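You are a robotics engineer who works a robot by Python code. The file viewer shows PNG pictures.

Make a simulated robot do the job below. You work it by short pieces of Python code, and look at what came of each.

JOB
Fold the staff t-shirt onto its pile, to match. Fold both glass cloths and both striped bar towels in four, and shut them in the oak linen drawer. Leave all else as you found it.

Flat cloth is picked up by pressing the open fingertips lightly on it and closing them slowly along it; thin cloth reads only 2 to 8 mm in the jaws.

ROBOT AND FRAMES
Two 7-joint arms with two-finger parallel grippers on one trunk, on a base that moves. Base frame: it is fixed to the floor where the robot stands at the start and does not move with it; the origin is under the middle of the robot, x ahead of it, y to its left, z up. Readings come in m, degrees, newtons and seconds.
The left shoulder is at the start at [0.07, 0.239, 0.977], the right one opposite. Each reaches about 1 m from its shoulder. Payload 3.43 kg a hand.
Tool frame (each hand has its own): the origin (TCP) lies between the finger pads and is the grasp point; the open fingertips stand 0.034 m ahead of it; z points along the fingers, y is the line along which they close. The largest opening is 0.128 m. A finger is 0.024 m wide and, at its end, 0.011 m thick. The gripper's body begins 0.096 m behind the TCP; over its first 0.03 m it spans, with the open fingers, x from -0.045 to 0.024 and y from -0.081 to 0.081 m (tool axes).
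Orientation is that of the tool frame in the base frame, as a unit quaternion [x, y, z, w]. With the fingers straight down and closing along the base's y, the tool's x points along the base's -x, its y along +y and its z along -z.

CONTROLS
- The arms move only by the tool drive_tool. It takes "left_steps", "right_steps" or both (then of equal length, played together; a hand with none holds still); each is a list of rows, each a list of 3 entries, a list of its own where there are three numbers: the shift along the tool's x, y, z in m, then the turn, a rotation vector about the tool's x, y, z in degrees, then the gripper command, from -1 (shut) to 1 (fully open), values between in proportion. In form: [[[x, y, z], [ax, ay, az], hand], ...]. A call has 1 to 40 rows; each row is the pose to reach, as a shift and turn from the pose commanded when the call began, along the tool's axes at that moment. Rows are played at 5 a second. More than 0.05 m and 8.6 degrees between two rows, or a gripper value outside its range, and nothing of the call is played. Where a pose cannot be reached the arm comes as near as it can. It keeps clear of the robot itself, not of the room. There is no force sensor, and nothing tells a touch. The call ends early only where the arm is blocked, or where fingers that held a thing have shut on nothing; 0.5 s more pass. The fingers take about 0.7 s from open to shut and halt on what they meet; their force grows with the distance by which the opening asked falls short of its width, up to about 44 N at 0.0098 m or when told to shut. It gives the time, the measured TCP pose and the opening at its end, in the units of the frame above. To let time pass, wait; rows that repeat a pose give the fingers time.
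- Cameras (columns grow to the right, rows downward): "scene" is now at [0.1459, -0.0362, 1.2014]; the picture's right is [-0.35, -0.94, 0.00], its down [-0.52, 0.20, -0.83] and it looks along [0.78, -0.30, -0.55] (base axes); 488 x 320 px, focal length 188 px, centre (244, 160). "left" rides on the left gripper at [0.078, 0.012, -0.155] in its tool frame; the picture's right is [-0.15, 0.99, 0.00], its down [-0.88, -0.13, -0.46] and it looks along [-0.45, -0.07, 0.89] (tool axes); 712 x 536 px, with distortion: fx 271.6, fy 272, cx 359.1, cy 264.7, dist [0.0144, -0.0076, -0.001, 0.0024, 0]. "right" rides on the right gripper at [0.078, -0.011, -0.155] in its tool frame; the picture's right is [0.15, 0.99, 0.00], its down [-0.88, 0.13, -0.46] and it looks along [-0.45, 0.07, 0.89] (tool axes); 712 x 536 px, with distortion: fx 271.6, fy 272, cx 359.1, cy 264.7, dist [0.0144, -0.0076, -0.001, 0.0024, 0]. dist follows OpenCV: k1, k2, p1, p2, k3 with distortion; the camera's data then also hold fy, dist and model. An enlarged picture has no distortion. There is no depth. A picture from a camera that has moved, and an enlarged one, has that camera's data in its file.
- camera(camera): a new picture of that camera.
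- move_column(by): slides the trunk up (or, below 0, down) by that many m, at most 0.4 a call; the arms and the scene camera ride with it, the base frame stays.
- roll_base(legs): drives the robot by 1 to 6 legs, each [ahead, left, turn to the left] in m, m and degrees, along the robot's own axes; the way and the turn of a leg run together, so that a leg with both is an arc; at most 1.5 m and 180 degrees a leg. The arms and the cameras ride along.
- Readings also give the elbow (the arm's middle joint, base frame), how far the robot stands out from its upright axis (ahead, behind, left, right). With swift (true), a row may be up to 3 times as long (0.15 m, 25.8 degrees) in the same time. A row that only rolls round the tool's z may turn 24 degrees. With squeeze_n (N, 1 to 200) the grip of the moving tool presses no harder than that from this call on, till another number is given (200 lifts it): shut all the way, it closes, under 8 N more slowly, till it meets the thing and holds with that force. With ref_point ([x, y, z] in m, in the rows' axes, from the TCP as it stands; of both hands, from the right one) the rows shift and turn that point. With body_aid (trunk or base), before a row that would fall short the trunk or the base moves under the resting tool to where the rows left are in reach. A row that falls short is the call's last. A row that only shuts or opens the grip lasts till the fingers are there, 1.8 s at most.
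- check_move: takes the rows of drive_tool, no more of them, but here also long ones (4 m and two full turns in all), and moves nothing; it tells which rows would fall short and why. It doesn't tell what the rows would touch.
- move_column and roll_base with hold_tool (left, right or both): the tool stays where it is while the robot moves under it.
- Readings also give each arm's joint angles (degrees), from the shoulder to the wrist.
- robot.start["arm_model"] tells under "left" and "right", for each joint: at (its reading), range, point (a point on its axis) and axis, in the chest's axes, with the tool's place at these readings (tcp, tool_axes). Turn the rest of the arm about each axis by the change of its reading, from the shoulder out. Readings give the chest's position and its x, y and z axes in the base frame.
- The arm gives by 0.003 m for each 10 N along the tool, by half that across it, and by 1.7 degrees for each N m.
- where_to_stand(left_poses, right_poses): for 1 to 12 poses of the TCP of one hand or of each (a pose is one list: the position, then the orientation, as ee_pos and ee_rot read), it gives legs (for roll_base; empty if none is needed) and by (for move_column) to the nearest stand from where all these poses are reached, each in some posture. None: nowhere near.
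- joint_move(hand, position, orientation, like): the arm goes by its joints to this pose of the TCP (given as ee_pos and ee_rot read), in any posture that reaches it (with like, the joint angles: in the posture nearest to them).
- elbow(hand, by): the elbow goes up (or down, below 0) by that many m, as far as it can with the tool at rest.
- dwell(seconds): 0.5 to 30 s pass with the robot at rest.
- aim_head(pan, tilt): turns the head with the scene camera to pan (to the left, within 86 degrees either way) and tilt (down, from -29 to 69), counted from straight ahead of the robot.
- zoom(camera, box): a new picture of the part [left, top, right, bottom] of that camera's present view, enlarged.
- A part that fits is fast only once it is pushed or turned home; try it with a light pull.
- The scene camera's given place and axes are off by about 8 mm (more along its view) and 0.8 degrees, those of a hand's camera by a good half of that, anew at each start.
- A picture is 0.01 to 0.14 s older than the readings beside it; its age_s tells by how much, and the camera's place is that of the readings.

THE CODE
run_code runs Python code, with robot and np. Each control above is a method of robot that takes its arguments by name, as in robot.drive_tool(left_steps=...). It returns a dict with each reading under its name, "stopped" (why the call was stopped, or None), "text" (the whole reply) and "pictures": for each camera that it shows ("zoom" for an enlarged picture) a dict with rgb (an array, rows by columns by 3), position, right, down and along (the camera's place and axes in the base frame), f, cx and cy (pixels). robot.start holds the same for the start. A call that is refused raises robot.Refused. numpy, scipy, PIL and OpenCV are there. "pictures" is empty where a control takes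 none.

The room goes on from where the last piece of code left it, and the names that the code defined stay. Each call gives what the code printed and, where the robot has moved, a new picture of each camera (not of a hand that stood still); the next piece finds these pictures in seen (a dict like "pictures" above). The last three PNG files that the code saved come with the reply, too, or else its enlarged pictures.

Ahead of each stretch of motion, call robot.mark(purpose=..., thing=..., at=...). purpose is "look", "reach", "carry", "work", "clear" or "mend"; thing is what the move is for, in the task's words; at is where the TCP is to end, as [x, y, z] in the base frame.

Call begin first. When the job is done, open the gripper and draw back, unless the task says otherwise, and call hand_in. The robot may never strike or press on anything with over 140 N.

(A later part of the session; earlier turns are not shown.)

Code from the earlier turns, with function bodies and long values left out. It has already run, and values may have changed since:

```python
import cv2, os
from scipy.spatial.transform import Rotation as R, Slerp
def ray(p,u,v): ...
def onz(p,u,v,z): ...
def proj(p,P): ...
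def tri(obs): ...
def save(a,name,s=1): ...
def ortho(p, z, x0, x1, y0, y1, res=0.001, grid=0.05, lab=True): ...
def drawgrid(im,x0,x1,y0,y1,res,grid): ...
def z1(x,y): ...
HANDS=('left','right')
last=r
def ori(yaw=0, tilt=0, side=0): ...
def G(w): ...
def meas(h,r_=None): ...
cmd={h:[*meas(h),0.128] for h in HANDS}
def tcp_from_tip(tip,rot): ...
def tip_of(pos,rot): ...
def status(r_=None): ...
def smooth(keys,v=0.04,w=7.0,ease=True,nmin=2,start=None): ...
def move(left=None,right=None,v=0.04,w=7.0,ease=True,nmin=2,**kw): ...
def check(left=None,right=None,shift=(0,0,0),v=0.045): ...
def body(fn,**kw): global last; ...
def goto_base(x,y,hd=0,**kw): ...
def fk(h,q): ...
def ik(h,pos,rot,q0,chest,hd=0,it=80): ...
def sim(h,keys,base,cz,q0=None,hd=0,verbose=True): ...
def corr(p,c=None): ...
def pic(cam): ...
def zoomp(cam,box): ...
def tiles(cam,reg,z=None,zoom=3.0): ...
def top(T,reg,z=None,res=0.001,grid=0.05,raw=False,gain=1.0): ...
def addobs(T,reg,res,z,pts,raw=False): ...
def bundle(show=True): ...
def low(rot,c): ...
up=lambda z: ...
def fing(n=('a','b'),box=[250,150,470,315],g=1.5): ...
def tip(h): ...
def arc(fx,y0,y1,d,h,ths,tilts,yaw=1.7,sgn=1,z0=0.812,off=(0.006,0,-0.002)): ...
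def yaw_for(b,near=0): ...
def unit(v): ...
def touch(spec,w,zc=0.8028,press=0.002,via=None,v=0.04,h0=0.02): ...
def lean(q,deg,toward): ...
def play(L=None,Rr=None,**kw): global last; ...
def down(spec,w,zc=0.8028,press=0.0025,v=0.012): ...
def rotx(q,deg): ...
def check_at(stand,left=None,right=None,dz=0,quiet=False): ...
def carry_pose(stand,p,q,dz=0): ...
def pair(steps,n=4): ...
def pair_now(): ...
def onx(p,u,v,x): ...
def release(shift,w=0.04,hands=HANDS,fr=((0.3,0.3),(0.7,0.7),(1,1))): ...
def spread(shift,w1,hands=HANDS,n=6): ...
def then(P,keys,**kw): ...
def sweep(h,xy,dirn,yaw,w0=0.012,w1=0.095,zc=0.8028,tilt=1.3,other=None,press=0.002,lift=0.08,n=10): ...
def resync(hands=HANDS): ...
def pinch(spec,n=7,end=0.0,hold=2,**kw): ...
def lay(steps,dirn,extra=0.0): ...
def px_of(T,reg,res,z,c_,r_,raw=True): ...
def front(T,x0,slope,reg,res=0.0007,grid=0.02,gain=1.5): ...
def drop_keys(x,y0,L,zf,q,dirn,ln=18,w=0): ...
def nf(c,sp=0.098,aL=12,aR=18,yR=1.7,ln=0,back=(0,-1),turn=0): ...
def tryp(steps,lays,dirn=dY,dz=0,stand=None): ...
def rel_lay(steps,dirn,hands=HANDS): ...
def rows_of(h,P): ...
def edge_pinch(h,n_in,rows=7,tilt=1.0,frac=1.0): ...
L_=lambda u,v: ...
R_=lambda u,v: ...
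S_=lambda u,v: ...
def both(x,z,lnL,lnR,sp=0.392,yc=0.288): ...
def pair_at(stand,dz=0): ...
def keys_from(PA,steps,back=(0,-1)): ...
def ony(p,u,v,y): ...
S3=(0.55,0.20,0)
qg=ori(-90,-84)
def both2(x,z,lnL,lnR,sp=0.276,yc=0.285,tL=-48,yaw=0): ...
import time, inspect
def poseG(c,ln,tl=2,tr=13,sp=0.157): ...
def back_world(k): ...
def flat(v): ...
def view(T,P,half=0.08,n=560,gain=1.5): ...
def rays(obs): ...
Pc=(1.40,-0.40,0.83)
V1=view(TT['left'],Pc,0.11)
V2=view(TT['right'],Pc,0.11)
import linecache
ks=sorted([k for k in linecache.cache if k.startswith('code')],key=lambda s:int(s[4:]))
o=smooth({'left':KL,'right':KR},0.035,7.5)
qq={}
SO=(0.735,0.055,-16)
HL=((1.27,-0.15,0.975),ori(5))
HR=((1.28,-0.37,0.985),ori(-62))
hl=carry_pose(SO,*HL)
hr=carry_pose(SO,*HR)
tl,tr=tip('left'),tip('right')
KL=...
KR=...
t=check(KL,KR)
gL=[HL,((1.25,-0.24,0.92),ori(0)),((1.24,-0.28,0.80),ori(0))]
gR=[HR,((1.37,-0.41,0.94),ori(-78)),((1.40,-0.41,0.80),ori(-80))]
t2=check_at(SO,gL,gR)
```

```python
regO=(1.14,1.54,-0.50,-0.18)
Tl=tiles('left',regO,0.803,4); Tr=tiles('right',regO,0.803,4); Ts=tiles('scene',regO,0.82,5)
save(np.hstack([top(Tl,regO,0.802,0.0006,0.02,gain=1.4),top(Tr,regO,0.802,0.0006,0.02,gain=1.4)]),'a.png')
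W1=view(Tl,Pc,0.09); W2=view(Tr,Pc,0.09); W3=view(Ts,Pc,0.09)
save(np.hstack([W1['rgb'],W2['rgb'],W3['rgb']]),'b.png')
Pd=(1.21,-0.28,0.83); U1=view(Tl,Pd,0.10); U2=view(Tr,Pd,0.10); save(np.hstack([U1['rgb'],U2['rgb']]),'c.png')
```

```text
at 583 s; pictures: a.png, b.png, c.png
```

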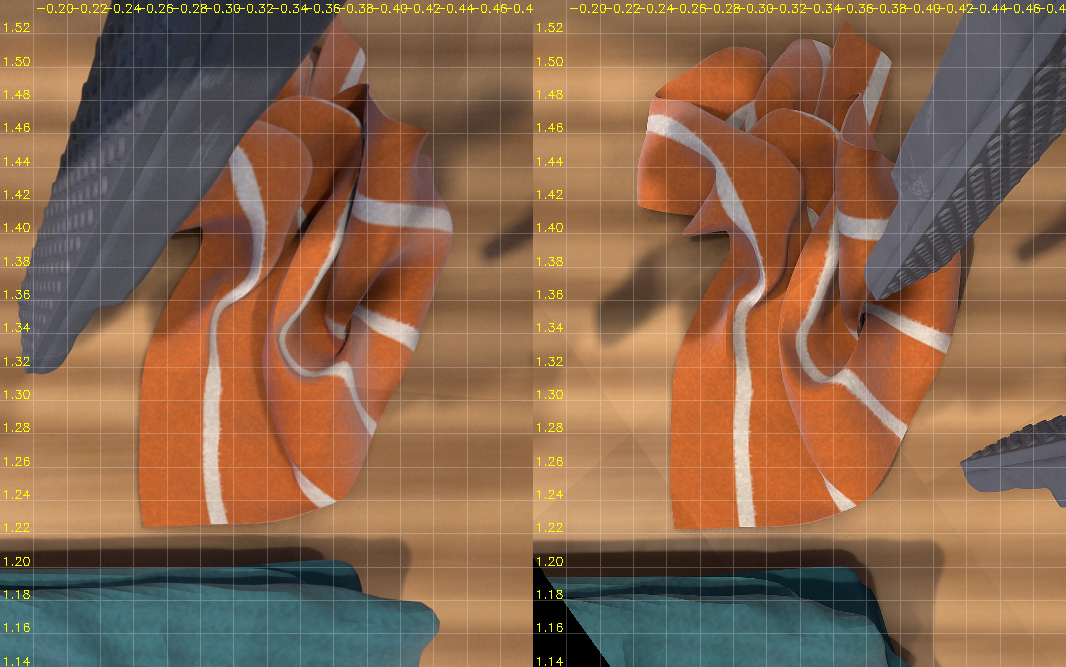

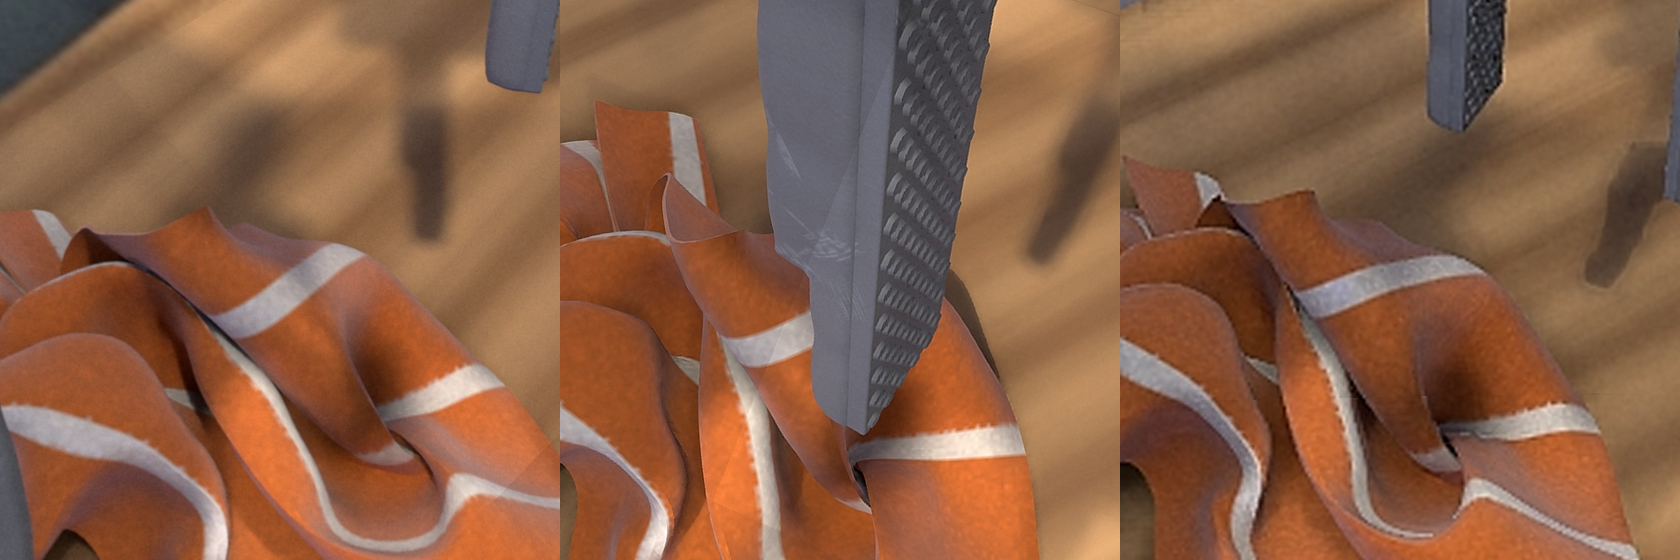

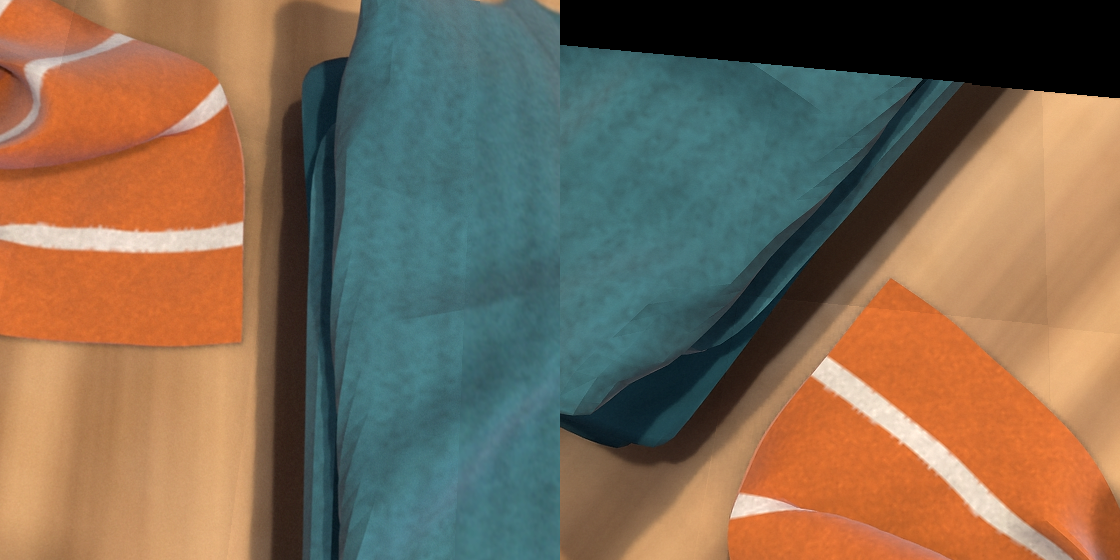

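```python
print('stripe5 end',rays([(V1,329,232),(W1,350,248),(W3,355,265)]))
print('corner',rays([(V1,242,241),(V2,832-560,231),(W1,246,222),(W3,250,222)]))
print('peak',rays([(V1,256,250),(W1,208,207),(W3,192,190)]))
def side(az,pitch,roll=0,cam=+1):
    f=np.array([np.cos(np.radians(az))*np.cos(np.radians(pitch)),np.sin(np.radians(az))*np.cos(np.radians(pitch)),-np.sin(np.radians(pitch))])
    x=cam*np.array([-np.sin(np.radians(az)),np.cos(np.radians(az)),0]); y=np.cross(f,x)
    return R.from_matrix(np.stack([x,y,f],1))*R.from_euler('z',roll,degrees=True)
bxy=last['robot x, y, heading'][:2]; hd=last['robot x, y, heading'][2]
for az in (55,62,70):
  for cz in (1.222,1.16):
    q=side(az,20); f=q.apply([0,0,1]); tg=np.array([1.405,-0.388,0.855])
    sl=Slerp([0,1],R.concatenate([cmd['right'][1],q]))
    ks=[(tip('right')+(tg-0.06*f-tip('right'))*u,sl(u)) for u in (0.25,0.5,0.75,1)]+[(tg,q)]
    s_=sim('right',ks,bxy,cz,hd=hd,verbose=False)
    print(az,cz,[(round(float(e),3)) for _,e,_ in s_],np.round(s_[-2][0]),np.round(s_[-1][0]),np.round(s_[-1][2][3],2), np.degrees((q*cmd['right'][1].inv()).magnitude()).round())
```

```text
stripe5 end (array([ 1.3844, -0.4182,  0.8396]), [1.5, 1.1, 1.1])
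corner (array([ 1.4158, -0.4037,  0.8433]), [1.6, 3.1, 0.7, 3.5])
peak (array([ 1.4022, -0.3691,  0.8824]), [0.8, 0.2, 0.8])
55 1.222 [0.0, 0.0, 0.0, 0.01, 0.013] [  40.   28.   -1.   54.  -89.   89. -170.] [  41.   24.   -5.   53.  -89.   84. -170.] [ 0.96 -0.43  0.95] 74.0
55 1.16 [0.0, 0.0, 0.0, 0.0, 0.0] [  48.   45.  -38.   61.  -56.   71. -170.] [  48.   40.  -38.   61.  -60.   67. -169.] [ 0.93 -0.51  0.95] 74.0
62 1.222 [0.0, 0.0, 0.0, 0.065, 0.059] [  49.   27.   -4.   38.  -90.   96. -170.] [  48.   23.   -6.   40.  -90.   91. -170.] [ 1.   -0.43  0.98] 77.0
62 1.16 [0.0, 0.0, 0.0, 0.014, 0.008] [  50.   28.   -3.   47.  -89.   98. -170.] [  48.   25.   -7.   50.  -88.   92. -170.] [ 0.99 -0.45  0.93] 77.0
70 1.222 [0.0, 0.0, 0.0, 0.14, 0.128] [  62.   26.  -13.   16.  -90.  101. -170.] [  59.   22.  -12.   20.  -90.   97. -170.] [ 1.04 -0.43  1.04] 80.0
70 1.16 [0.0, 0.0, 0.0, 0.095, 0.069] [  63.   27.  -11.   23.  -90.  104. -170.] [  57.   23.   -9.   32.  -90.  100. -170.] [ 1.03 -0.44  0.98] 80.0
at 583 s; pictures: none, as the robot has not moved
```

```python
for az,pitch,roll in [(55,22,25),(55,22,35),(60,22,35),(60,28,30),(60,28,40),(65,28,40),(65,35,40)]:
  for cz in (1.222,1.17):
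    q=side(az,pitch,roll); f=q.apply([0,0,1]); tg=np.array([1.405,-0.392,0.852])
    sl=Slerp([0,1],R.concatenate([cmd['right'][1],q]))
    ks=[(tip('right')+(tg-0.04*f-tip('right'))*u,sl(u)) for u in (0.25,0.5,0.75,1)]+[(tg,q)]
    s_=sim('right',ks,bxy,cz,hd=hd,verbose=False)
    print(az,pitch,roll,cz,[(round(float(e),3)) for _,e,_ in s_][3:],np.round(s_[-2][0]),np.round(s_[-1][0]),np.round(s_[-1][2][3],2))
```

```text
55 22 25 1.222 [0.0, 0.0] [  55.   45.  -63.   54.  -38.   63. -159.] [  55.   42.  -62.   53.  -40.   61. -158.] [ 0.94 -0.52  1.04]
55 22 25 1.17 [0.0, 0.0] [  61.   49.  -68.   61.  -36.   61. -154.] [  60.   46.  -67.   60.  -38.   58. -153.] [ 0.93 -0.54  1.02]
55 22 35 1.222 [0.0, 0.0] [  57.   46.  -68.   54.  -34.   62. -150.] [  57.   42.  -68.   53.  -36.   59. -150.] [ 0.95 -0.52  1.05]
55 22 35 1.17 [0.0, 0.0] [  62.   50.  -72.   61.  -32.   60. -146.] [  62.   46.  -72.   60.  -34.   57. -145.] [ 0.94 -0.54  1.03]
60 22 35 1.222 [0.0, 0.0] [  60.   41.  -68.   44.  -35.   72. -154.] [  59.   38.  -67.   44.  -36.   69. -154.] [ 0.97 -0.51  1.05]
60 22 35 1.17 [0.0, 0.0] [  64.   46.  -72.   51.  -33.   69. -149.] [  63.   43.  -71.   52.  -34.   66. -148.] [ 0.96 -0.53  1.03]
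60 28 30 1.222 [0.0, 0.0] [  63.   43.  -71.   49.  -40.   68. -153.] [  61.   40.  -70.   49.  -41.   65. -153.] [ 0.97 -0.52  1.07]
60 28 30 1.17 [0.0, 0.0] [  68.   47.  -75.   55.  -38.   66. -148.] [  66.   44.  -74.   56.  -40.   64. -148.] [ 0.96 -0.54  1.05]
60 28 40 1.222 [0.0, 0.0] [  64.   44.  -75.   49.  -36.   67. -145.] [  63.   40.  -75.   49.  -38.   64. -144.] [ 0.97 -0.52  1.07]
60 28 40 1.17 [0.0, 0.0] [  69.   47.  -78.   55.  -35.   66. -140.] [  68.   44.  -78.   56.  -37.   63. -139.] [ 0.96 -0.54  1.05]
65 28 40 1.222 [0.0, 0.0] [  66.   38.  -75.   38.  -37.   77. -150.] [  65.   36.  -74.   39.  -38.   73. -149.] [ 1.   -0.5   1.08]
65 28 40 1.17 [0.0, 0.0] [  70.   42.  -78.   46.  -36.   75. -144.] [  69.   40.  -77.   47.  -37.   71. -144.] [ 0.99 -0.52  1.05]
65 35 40 1.222 [0.0, 0.0] [  70.   41.  -80.   45.  -41.   72. -143.] [  68.   38.  -79.   45.  -42.   69. -143.] [ 1.   -0.51  1.1 ]
65 35 40 1.17 [0.0, 0.0] [  75.   44.  -82.   51.  -41.   72. -139.] [  73.   41.  -82.   52.  -42.   68. -138.] [ 0.99 -0.53  1.07]
at 583 s; pictures: none, as the robot has not moved
```

```python
qS=side(60,23,25); fS=qS.apply([0,0,1]); yS=qS.apply([0,1,0]); xS=qS.apply([1,0,0]); hS=unit(fS*[1,1,0])
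wS=0.056
lowtip=lambda p,w:np.array(p,float)+yS*w/2
pre=lowtip(np.array([1.400,-0.392,0.838])-0.068*hS,wS)
def bodylow(tipc,q):
    return min((np.array(tipc)+q.apply([a,b,c]))[2] for a in (-0.045,0.024) for b in (-0.081,0.081) for c in (-0.13,-0.16))
print(pre,bodylow(pre,qS),bodylow(lowtip([1.4,-0.392,0.821],wS),qS))
sl=Slerp([0,1],R.concatenate([cmd['right'][1],qS]))
qC=ori(-88)
KR=[((1.32,-0.43,0.965),sl(0.45),0.055),((1.36,-0.465,0.905),sl(0.88),wS),(pre,qS,wS)]
KL=[((1.265,-0.20,0.945),ori(-40),0.034),((1.252,-0.262,0.885),ori(-82),0.033),((1.243,-0.2795,0.838),qC,0.033)]
t=check(KL,KR)
if 'every row' in t:
    robot.mark(purpose='reach',thing='orange striped bar towel',at=[float(x) for x in tcp_from_tip(np.array([1.40,-0.392,0.853]),qS)])
    move(KL,KR,v=0.03,w=7); status()
```

```text
[ 1.3812 -0.4482  0.8614] 0.8270732314700422 0.8100732314700422
every row is in reach
left tip [ 1.2378 -0.2807  0.8334] meas-cmd mm [-4.8 -1.7 -4.6] rot err 1.2 w 0.0323 J [86.3, -11.4, -104.8, 67.6, 92.6, -76.2, 7.0] elb [1.234, 0.047, 1.19]
right tip [ 1.3755 -0.4483  0.8628] meas-cmd mm [-6.1  0.   1.2] rot err 0.8 w 0.0559 J [62.8, 43.2, -75.9, 42.3, -28.3, 71.8, -167.9] elb [0.951, -0.531, 1.079]
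t 587.9 base [0.7367, 0.0628, -16.0] chest [0.7412, 0.0573, 1.2244] stopped None
at 588 s; pictures: scene, right, left
```

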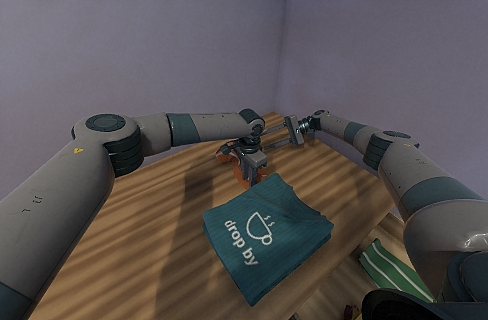

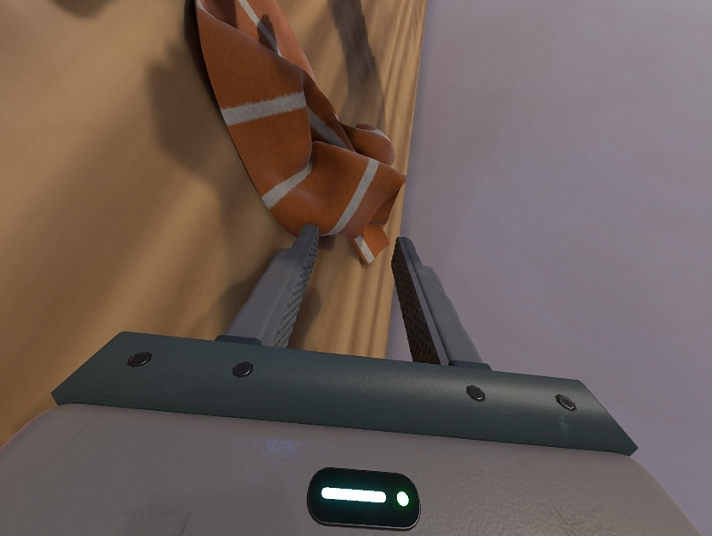

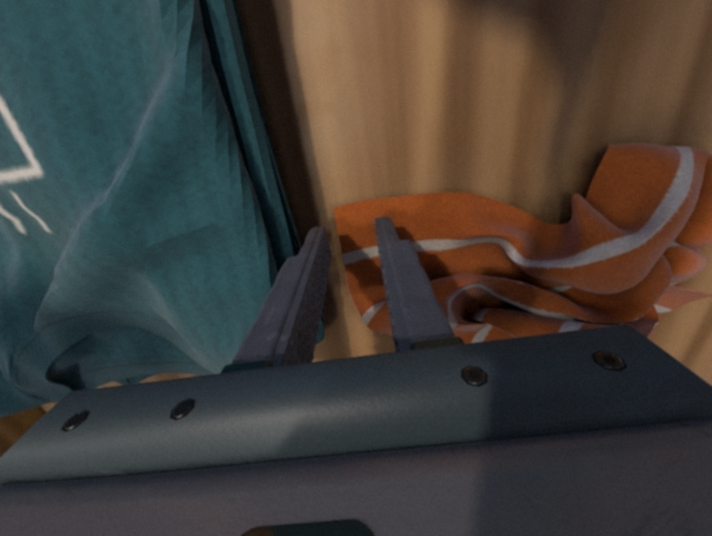

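```python
Tr=[pic('right'),zoomp('right',[240,130,440,280])]
X1=view(Tr,(1.39,-0.405,0.835),0.07,n=800,gain=1.8)
im=X1['rgb'].copy()
def pj(p,P):
    c=np.array(P)-p['position']; return (int(round(p['cx']+p['f']*(c@p['right'])/(c@p['along']))),int(round(p['cy']+p['f']*(c@p['down'])/(c@p['along']))))
for P in [(1.416,-0.405,0.842),(1.383,-0.417,0.841),(1.402,-0.369,0.8825),(1.334,-0.4287,0.8048)]:
    cv2.circle(im,pj(X1,P),4,(0,255,0),1)
cv2.circle(im,pj(X1,tip_of(*meas('right'))-yS*0.028),4,(0,255,255),1)
cv2.circle(im,pj(X1,(1.40,-0.392,0.821)),4,(255,0,255),1)
save(im,'a.png')
regC=(1.18,1.28,-0.33,-0.23)
Tl=tiles('left',regC,0.802,4); save(top(Tl,regC,0.802,0.00015,0.01,gain=1.8),'b.png')
```

```text
at 588 s; pictures: a.png, b.png
```

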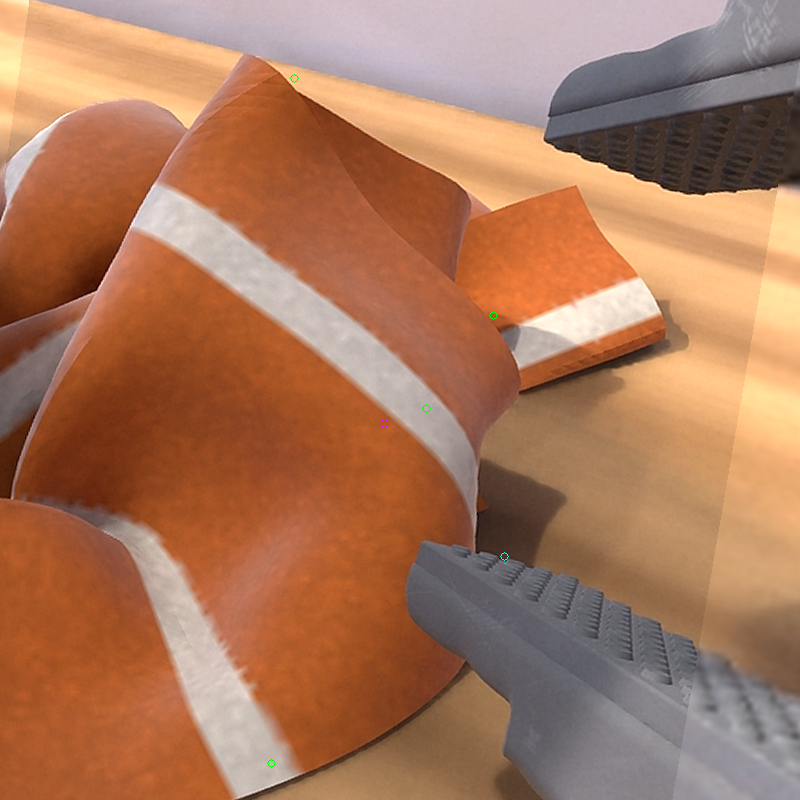

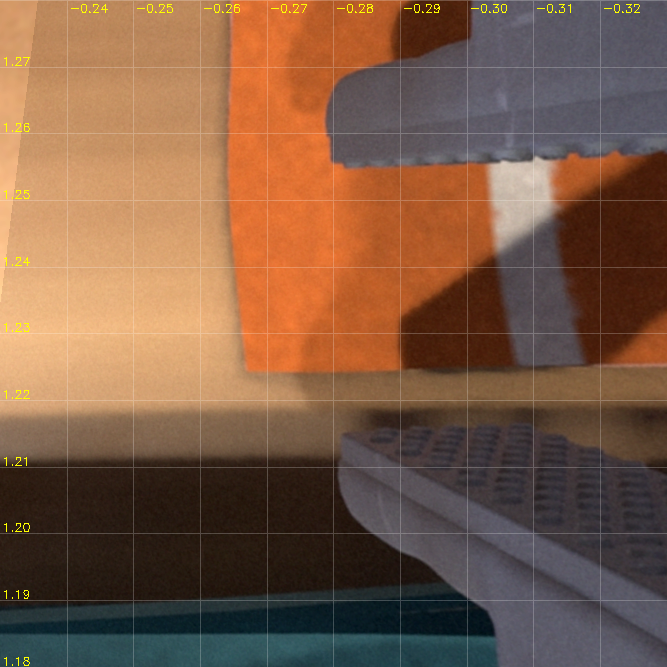

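```python
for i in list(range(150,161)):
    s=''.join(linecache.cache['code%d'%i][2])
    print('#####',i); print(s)
print(qg.as_quat(),tg,S3)
```

```text
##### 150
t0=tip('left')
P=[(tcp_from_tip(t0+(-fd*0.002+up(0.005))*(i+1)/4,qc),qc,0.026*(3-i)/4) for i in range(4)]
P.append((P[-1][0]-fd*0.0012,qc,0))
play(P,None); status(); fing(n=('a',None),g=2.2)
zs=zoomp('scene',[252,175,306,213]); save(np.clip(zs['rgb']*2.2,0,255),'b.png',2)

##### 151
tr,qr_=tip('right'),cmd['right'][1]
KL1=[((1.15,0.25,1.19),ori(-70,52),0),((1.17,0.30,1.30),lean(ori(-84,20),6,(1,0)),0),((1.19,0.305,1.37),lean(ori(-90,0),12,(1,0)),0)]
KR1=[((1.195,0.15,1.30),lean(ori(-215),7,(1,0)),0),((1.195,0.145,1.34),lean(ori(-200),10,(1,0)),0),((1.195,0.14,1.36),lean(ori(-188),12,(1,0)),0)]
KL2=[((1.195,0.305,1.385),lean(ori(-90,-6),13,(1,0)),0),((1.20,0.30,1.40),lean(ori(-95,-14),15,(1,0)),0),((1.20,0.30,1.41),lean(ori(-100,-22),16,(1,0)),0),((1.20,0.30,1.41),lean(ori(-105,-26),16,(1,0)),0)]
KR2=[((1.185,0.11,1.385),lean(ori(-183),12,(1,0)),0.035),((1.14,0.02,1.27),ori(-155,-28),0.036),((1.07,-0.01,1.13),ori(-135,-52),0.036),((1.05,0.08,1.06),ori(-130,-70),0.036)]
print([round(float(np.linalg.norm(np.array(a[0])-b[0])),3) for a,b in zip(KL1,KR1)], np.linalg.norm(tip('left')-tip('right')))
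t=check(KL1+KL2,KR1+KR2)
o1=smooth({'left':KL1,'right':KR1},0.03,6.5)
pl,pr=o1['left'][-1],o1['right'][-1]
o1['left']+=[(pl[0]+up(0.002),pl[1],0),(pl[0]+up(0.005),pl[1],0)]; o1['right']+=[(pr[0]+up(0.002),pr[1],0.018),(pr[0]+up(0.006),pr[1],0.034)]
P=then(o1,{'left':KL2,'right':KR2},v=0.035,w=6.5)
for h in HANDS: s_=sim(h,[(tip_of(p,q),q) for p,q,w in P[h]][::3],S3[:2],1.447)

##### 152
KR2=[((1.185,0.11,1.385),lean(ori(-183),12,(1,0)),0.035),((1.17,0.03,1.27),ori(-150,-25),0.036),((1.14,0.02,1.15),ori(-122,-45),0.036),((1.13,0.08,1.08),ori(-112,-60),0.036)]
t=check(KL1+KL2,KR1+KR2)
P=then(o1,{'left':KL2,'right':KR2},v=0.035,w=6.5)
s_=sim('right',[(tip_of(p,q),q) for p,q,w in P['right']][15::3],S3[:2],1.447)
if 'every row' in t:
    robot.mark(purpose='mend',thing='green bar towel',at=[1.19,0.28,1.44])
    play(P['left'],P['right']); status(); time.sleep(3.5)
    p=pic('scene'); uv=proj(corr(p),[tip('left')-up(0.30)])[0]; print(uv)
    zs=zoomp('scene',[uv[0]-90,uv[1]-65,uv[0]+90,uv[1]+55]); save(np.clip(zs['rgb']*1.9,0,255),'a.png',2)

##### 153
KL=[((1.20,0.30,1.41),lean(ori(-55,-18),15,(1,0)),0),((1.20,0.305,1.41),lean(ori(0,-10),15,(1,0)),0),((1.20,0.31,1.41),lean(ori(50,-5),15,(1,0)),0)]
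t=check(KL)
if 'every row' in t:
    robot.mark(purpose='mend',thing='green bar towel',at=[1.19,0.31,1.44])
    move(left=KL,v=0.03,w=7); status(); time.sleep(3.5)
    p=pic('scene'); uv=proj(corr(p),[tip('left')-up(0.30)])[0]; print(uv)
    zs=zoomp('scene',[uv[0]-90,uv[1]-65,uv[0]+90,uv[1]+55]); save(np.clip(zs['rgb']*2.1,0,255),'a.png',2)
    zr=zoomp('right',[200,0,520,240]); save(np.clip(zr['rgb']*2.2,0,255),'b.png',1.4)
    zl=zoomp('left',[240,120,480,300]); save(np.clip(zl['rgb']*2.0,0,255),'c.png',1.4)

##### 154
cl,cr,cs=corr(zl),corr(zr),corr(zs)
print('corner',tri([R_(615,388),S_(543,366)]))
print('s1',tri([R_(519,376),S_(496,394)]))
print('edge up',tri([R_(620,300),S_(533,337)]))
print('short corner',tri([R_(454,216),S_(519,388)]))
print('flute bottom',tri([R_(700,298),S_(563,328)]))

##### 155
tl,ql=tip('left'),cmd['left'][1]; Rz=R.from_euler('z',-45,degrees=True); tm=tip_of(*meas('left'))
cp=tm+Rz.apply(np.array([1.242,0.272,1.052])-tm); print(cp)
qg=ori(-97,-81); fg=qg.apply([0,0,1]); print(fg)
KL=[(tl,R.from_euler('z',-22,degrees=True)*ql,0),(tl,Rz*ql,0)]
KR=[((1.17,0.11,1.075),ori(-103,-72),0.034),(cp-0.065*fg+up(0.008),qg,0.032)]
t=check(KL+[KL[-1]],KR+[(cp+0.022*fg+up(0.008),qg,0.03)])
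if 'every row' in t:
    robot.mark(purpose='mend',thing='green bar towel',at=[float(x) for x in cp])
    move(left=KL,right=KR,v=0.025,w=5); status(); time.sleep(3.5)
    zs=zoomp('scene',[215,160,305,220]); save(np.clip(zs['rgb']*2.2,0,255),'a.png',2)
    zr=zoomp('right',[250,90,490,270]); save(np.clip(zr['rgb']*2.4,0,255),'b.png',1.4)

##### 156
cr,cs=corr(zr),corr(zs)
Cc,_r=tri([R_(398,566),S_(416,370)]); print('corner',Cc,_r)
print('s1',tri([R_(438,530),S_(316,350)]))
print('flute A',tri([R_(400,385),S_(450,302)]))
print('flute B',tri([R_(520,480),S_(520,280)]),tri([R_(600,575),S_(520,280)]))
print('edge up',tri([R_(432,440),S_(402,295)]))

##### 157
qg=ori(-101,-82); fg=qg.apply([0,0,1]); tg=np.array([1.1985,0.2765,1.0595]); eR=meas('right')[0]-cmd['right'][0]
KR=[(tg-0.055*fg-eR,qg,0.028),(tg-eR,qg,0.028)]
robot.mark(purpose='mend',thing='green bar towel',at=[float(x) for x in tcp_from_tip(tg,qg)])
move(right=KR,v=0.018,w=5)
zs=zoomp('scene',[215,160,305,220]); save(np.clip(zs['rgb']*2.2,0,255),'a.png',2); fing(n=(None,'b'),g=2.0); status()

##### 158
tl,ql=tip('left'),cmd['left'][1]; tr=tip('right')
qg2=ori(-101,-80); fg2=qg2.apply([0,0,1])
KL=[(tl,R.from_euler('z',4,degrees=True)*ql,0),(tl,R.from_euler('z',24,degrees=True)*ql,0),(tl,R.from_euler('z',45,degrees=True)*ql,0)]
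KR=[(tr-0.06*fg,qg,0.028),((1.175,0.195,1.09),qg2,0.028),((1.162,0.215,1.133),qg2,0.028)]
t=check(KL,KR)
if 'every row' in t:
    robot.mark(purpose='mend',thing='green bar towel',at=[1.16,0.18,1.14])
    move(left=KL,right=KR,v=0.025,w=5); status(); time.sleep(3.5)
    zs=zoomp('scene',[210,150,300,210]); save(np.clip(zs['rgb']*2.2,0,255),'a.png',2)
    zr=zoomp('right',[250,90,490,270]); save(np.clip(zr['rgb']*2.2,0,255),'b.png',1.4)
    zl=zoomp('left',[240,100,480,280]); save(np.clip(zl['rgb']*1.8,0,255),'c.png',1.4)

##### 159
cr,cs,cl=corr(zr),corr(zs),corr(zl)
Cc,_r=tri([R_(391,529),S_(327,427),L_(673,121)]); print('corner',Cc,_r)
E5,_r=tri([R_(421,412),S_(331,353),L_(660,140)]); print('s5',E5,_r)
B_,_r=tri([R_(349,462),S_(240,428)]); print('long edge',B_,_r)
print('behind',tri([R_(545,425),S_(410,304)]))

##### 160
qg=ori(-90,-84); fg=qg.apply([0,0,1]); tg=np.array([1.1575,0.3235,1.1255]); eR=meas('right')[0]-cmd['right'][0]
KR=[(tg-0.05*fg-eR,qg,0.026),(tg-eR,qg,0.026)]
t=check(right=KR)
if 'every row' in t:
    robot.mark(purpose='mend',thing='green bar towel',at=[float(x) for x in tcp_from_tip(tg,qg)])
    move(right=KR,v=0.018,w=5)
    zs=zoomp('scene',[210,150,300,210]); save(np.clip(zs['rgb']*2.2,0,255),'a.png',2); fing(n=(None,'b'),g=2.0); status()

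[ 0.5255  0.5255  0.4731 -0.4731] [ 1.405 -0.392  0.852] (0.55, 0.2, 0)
at 588 s; pictures: none, as the robot has not moved
```

```python
eL=meas('left')[0]-cmd['left'][0]; print(eL)
qC=ori(0.5); cC=np.array([1.2385,-0.2795,0]); wC=0.035
qW=side(68,35,88); sl=Slerp([0,1],R.concatenate([qS,qW]))
KL=[(cC+[0.012,0,0.842]-eL*[1,1,0],ori(-45),0.034),(cC+[0.003,0,0.836]-eL*[1,1,0],ori(-8),wC),(cC+[0,0,0.826]-eL*[1,1,0],qC,wC)]
KR=[((1.345,-0.465,0.90),sl(0.3),0.048),((1.29,-0.47,0.955),sl(0.75),0.038),((1.25,-0.46,0.98),qW,0.034)]
t=check(KL,KR)
if 'every row' in t:
    robot.mark(purpose='reach',thing='orange striped bar towel',at=[1.2385,-0.2795,0.835])
    if move(KL,KR,v=0.03,w=7.5):
        eL=meas('left')[0]-cmd['left'][0]; print(eL)
        down({'left':(cC[:2]-eL[:2],qC)},wC,zc=0.8020,press=0.0028)
    status(); fing(n=('a',None),g=1.8)
```

```text
[-0.0048 -0.0017 -0.0046]
every row is in reach
[-0.0038 -0.0014 -0.0041]
left give mm 2.7 tip [ 1.2371 -0.2786  0.8019] w 0.0353
left tip [ 1.2371 -0.2786  0.8019] meas-cmd mm [-4.7 -0.8 -1.4] rot err 1.0 w 0.0353 J [85.1, -12.0, -108.8, 66.2, 93.4, -72.2, 94.7] elb [1.231, 0.044, 1.178]
right tip [ 1.2419 -0.4588  0.9801] meas-cmd mm [-8.6  1.2 -0.1] rot err 0.9 w 0.0349 J [82.9, 66.4, -93.4, 78.9, -34.2, 68.1, -90.6] elb [0.824, -0.608, 1.197]
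t 592.6 base [0.7367, 0.0628, -16.0] chest [0.74, 0.0577, 1.2236] stopped None
at 593 s; pictures: scene, right, left, a.png
```

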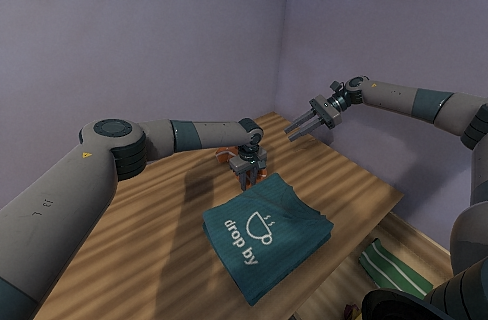

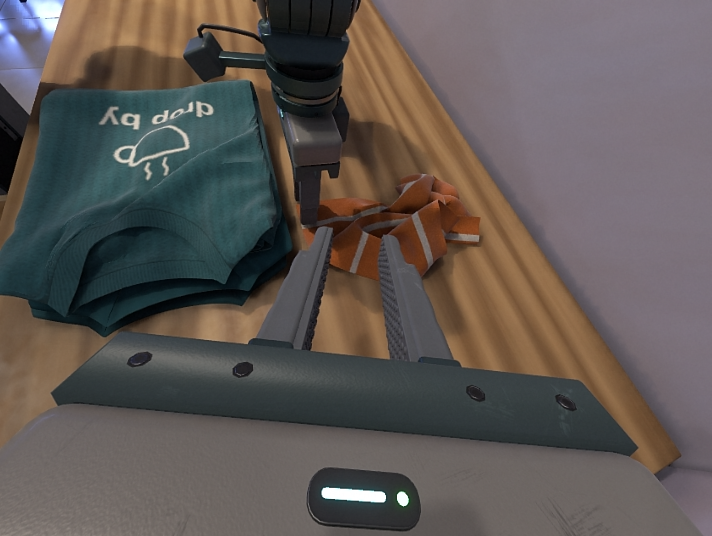

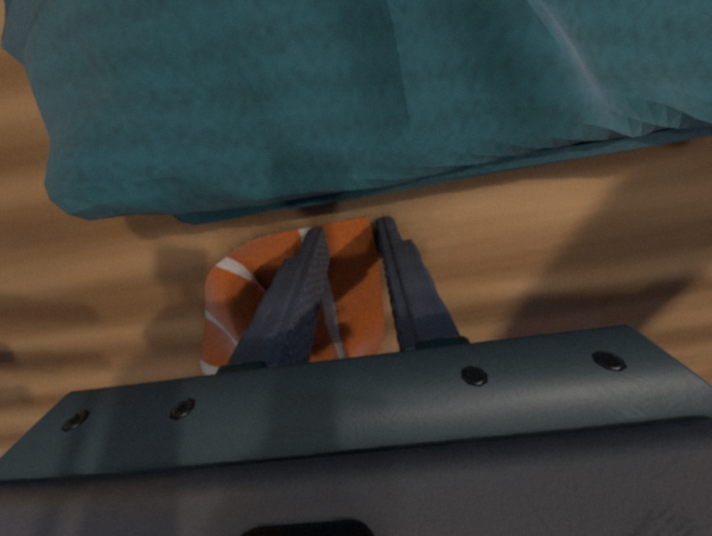

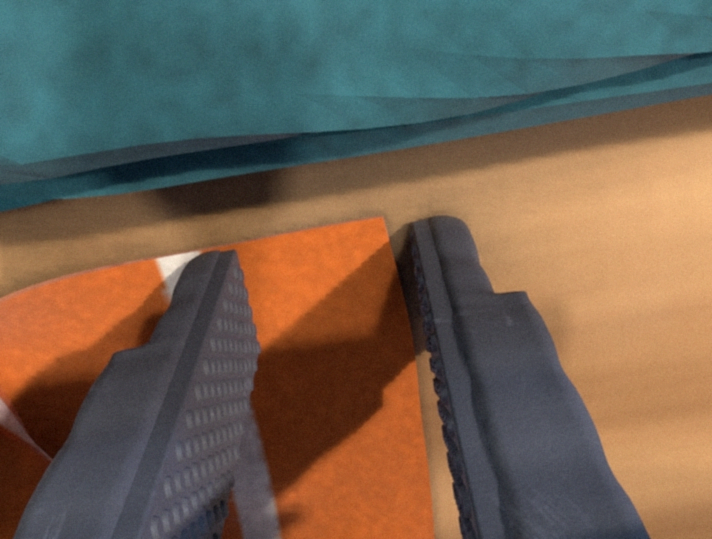

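```python
P=edge_pinch('left',np.array([0,-1.0,0])); play(P,None); status(); fing(n=('a',None),g=1.8)
zr=zoomp('right',[250,150,390,255]); save(np.clip(zr['rgb']*1.6,0,255),'b.png')
```

```text
left tip [ 1.2371 -0.2628  0.8018] meas-cmd mm [-4.7 -1.6 -3.5] rot err 1.0 w 0.0022 J [86.1, -9.1, -109.6, 71.4, 93.1, -70.1, 96.9] elb [1.243, 0.063, 1.184]
right tip [ 1.2423 -0.4593  0.9793] meas-cmd mm [-8.2  0.6 -1. ] rot err 1.0 w 0.0349 J [82.9, 66.4, -93.4, 78.9, -34.2, 68.2, -90.6] elb [0.824, -0.608, 1.197]
t 594.5 base [0.7367, 0.0628, -16.0] chest [0.7404, 0.0571, 1.2233] stopped None
at 594 s; pictures: scene, left, a.png, b.png
```

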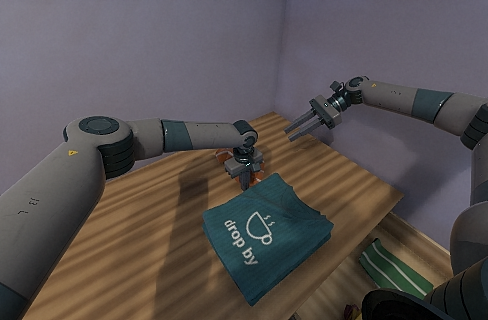

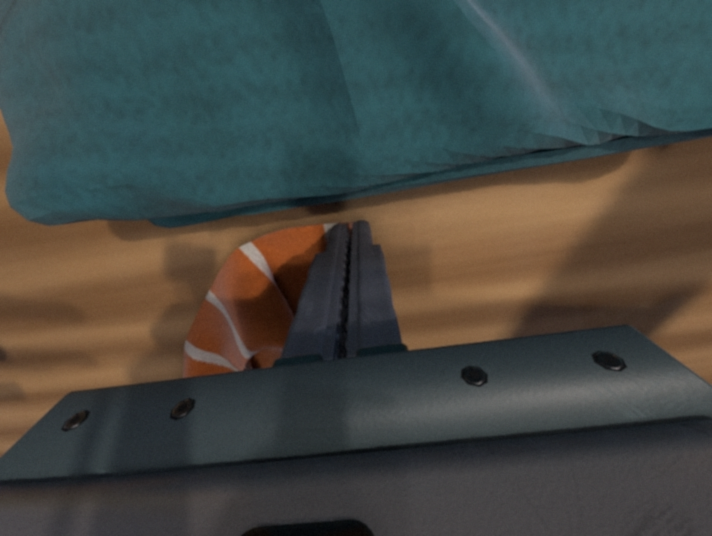

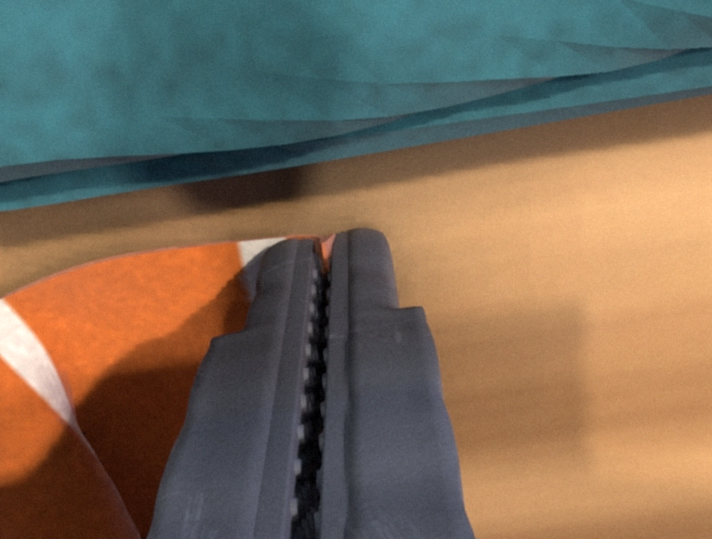

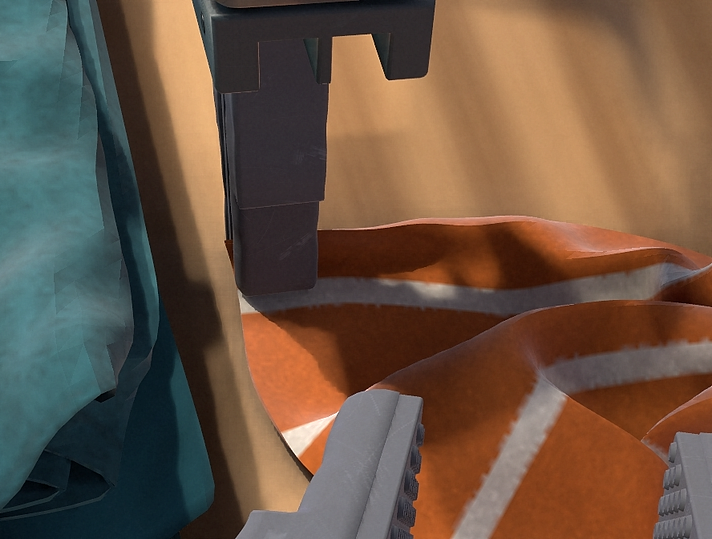

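```python
SW=(0.55,0.20,0)
hl=carry_pose(SW,(1.20,0.31,1.415),lean(ori(70,-8),13,(1,0)),dz=0.224); print(hl[0])
tl=tip('left')
KL=[(tl+[0.008,0,0.07],qC,0),((1.305,-0.25,0.99),lean(ori(12),7,(1,-0.5)),0),((1.355,-0.16,1.12),lean(ori(33,-4),12,(1,-0.4)),0),(hl[0],hl[1],0)]
t=check(KL)
s_=sim('left',[(k[0],k[1]) for k in KL],bxy,1.223,hd=hd)
if 'every row' in t:
    robot.mark(purpose='carry',thing='orange striped bar towel',at=[1.19,0.31,1.45])
    if move(left=KL,v=0.035,w=7):
        print(last['left_gripper_width'])
        body(robot.move_column,by=0.224); status()
        time.sleep(1)
        cs=pic('scene'); save(np.clip(cs['rgb']*1.4,0,255),'a.png',2)
```

```text
[ 1.3918 -0.0106  1.191 ]
every row is in reach
left [ 1.25  -0.262  0.875] err 0.000 [  92.   -8. -106.   72.   97.  -75.   96.] elb [1.25 0.07 1.23]
left [ 1.305 -0.25   0.99 ] err 0.000 [ 102.   -4. -103.   75.   99.  -77.  106.] elb [1.26 0.1  1.31]
left [ 1.355 -0.16   1.12 ] err 0.000 [ 113.   10. -100.   83.  106.  -81.  119.] elb [1.27 0.21 1.38]
left [ 1.392 -0.011  1.191] err 0.000 [ 119.   30. -100.   91.  111.  -83.  130.] elb [1.25 0.35 1.41]
0.0022
left tip [ 1.3945 -0.0171  1.411 ] meas-cmd mm [ 2.7 -6.3 -3.1] rot err 1.4 w 0.0022 J [117.8, 28.9, -97.1, 90.1, 109.6, -85.9, 130.0] elb [1.254, 0.348, 1.627]
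right tip [ 1.2428 -0.4593  1.203 ] meas-cmd mm [-8.3  1.1 -0.4] rot err 1.0 w 0.0349 J [83.5, 66.4, -94.5, 78.8, -33.5, 68.0, -91.1] elb [0.824, -0.608, 1.423]
t 602.0 base [0.7367, 0.0628, -16.0] chest [0.7422, 0.0581, 1.4475] stopped None
at 603 s; pictures: scene, right, left, a.png
```

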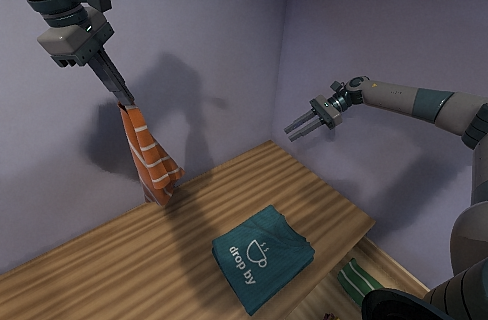

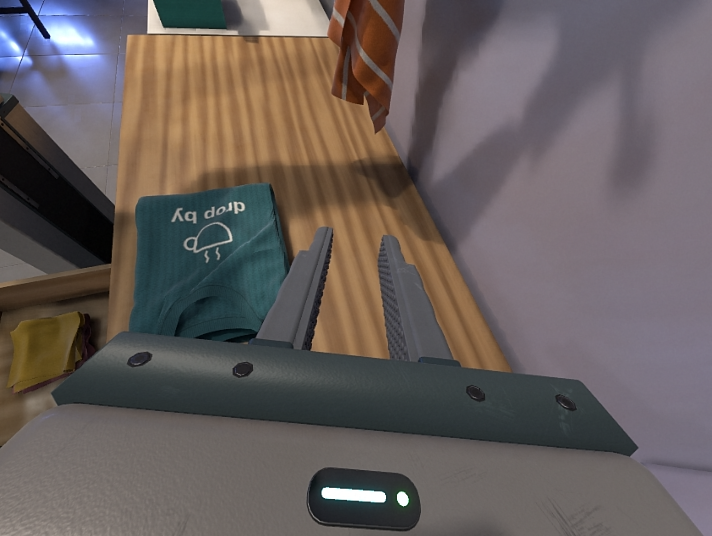

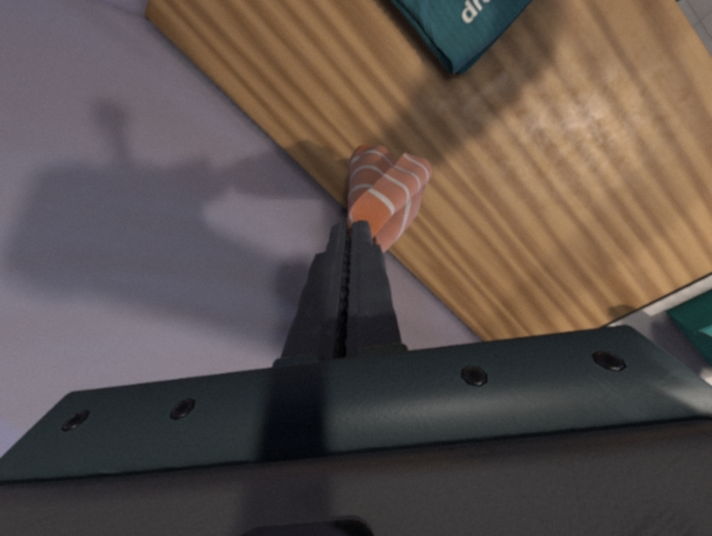

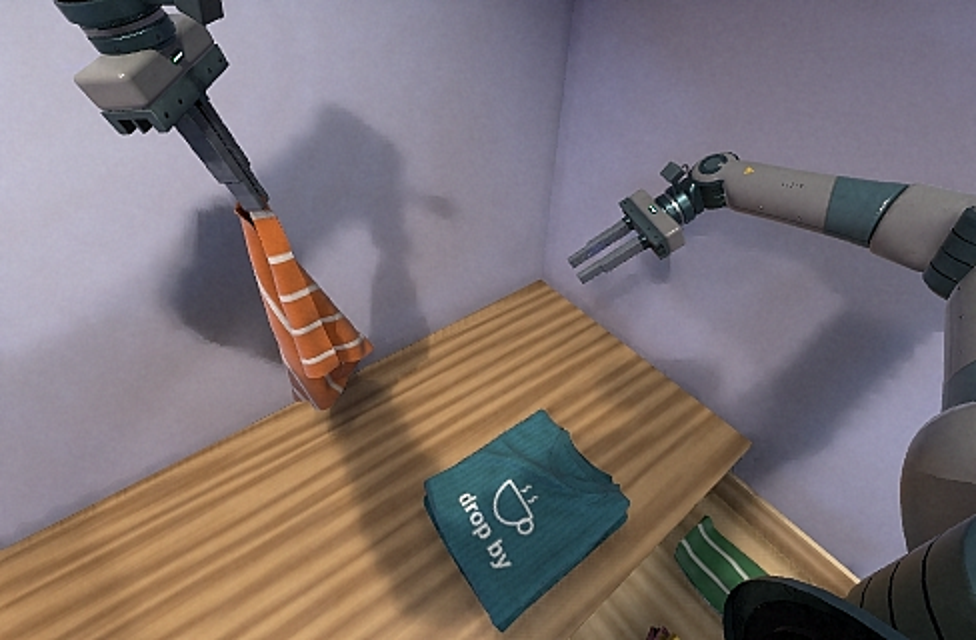

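```python
goto_base(*SW); body(robot.aim_head,pan=8,tilt=45); status(); time.sleep(3.5)
p=pic('scene'); uv=proj(corr(p),[tip('left')-up(0.20)])[0]; print(uv)
zs=zoomp('scene',[uv[0]-75,uv[1]-60,uv[0]+75,uv[1]+50]); save(np.clip(zs['rgb']*1.9,0,255),'a.png',2)
p=pic('right'); uv=proj(corr(p),[tip('left')-up(0.33)])[0]; print(uv)
zr=zoomp('right',[uv[0]-120,0,uv[0]+120,180]); save(np.clip(zr['rgb']*1.9,0,255),'b.png',1.4)
zl=zoomp('left',[280,110,480,260]); save(np.clip(zl['rgb']*1.5,0,255),'c.png',1.4)
```

```text
left tip [1.205  0.3045 1.4118] meas-cmd mm [ 4.3 -5.3 -3. ] rot err 1.4 w 0.0022 J [117.8, 29.1, -96.9, 90.1, 109.6, -85.8, 129.9] elb [0.968, 0.618, 1.626]
right tip [ 1.1813 -0.1624  1.204 ] meas-cmd mm [-8.3 -1.2 -0.4] rot err 1.0 w 0.0349 J [83.6, 66.5, -94.5, 78.8, -33.6, 68.1, -91.1] elb [0.819, -0.421, 1.423]
t 611.4 base [0.5529, 0.2008, -0.0] chest [0.5571, 0.1968, 1.4475] stopped None
[236.2296 143.0806]
[357.4353  72.0118]
at 616 s; pictures: scene, right, left, a.png, b.png, c.png
```

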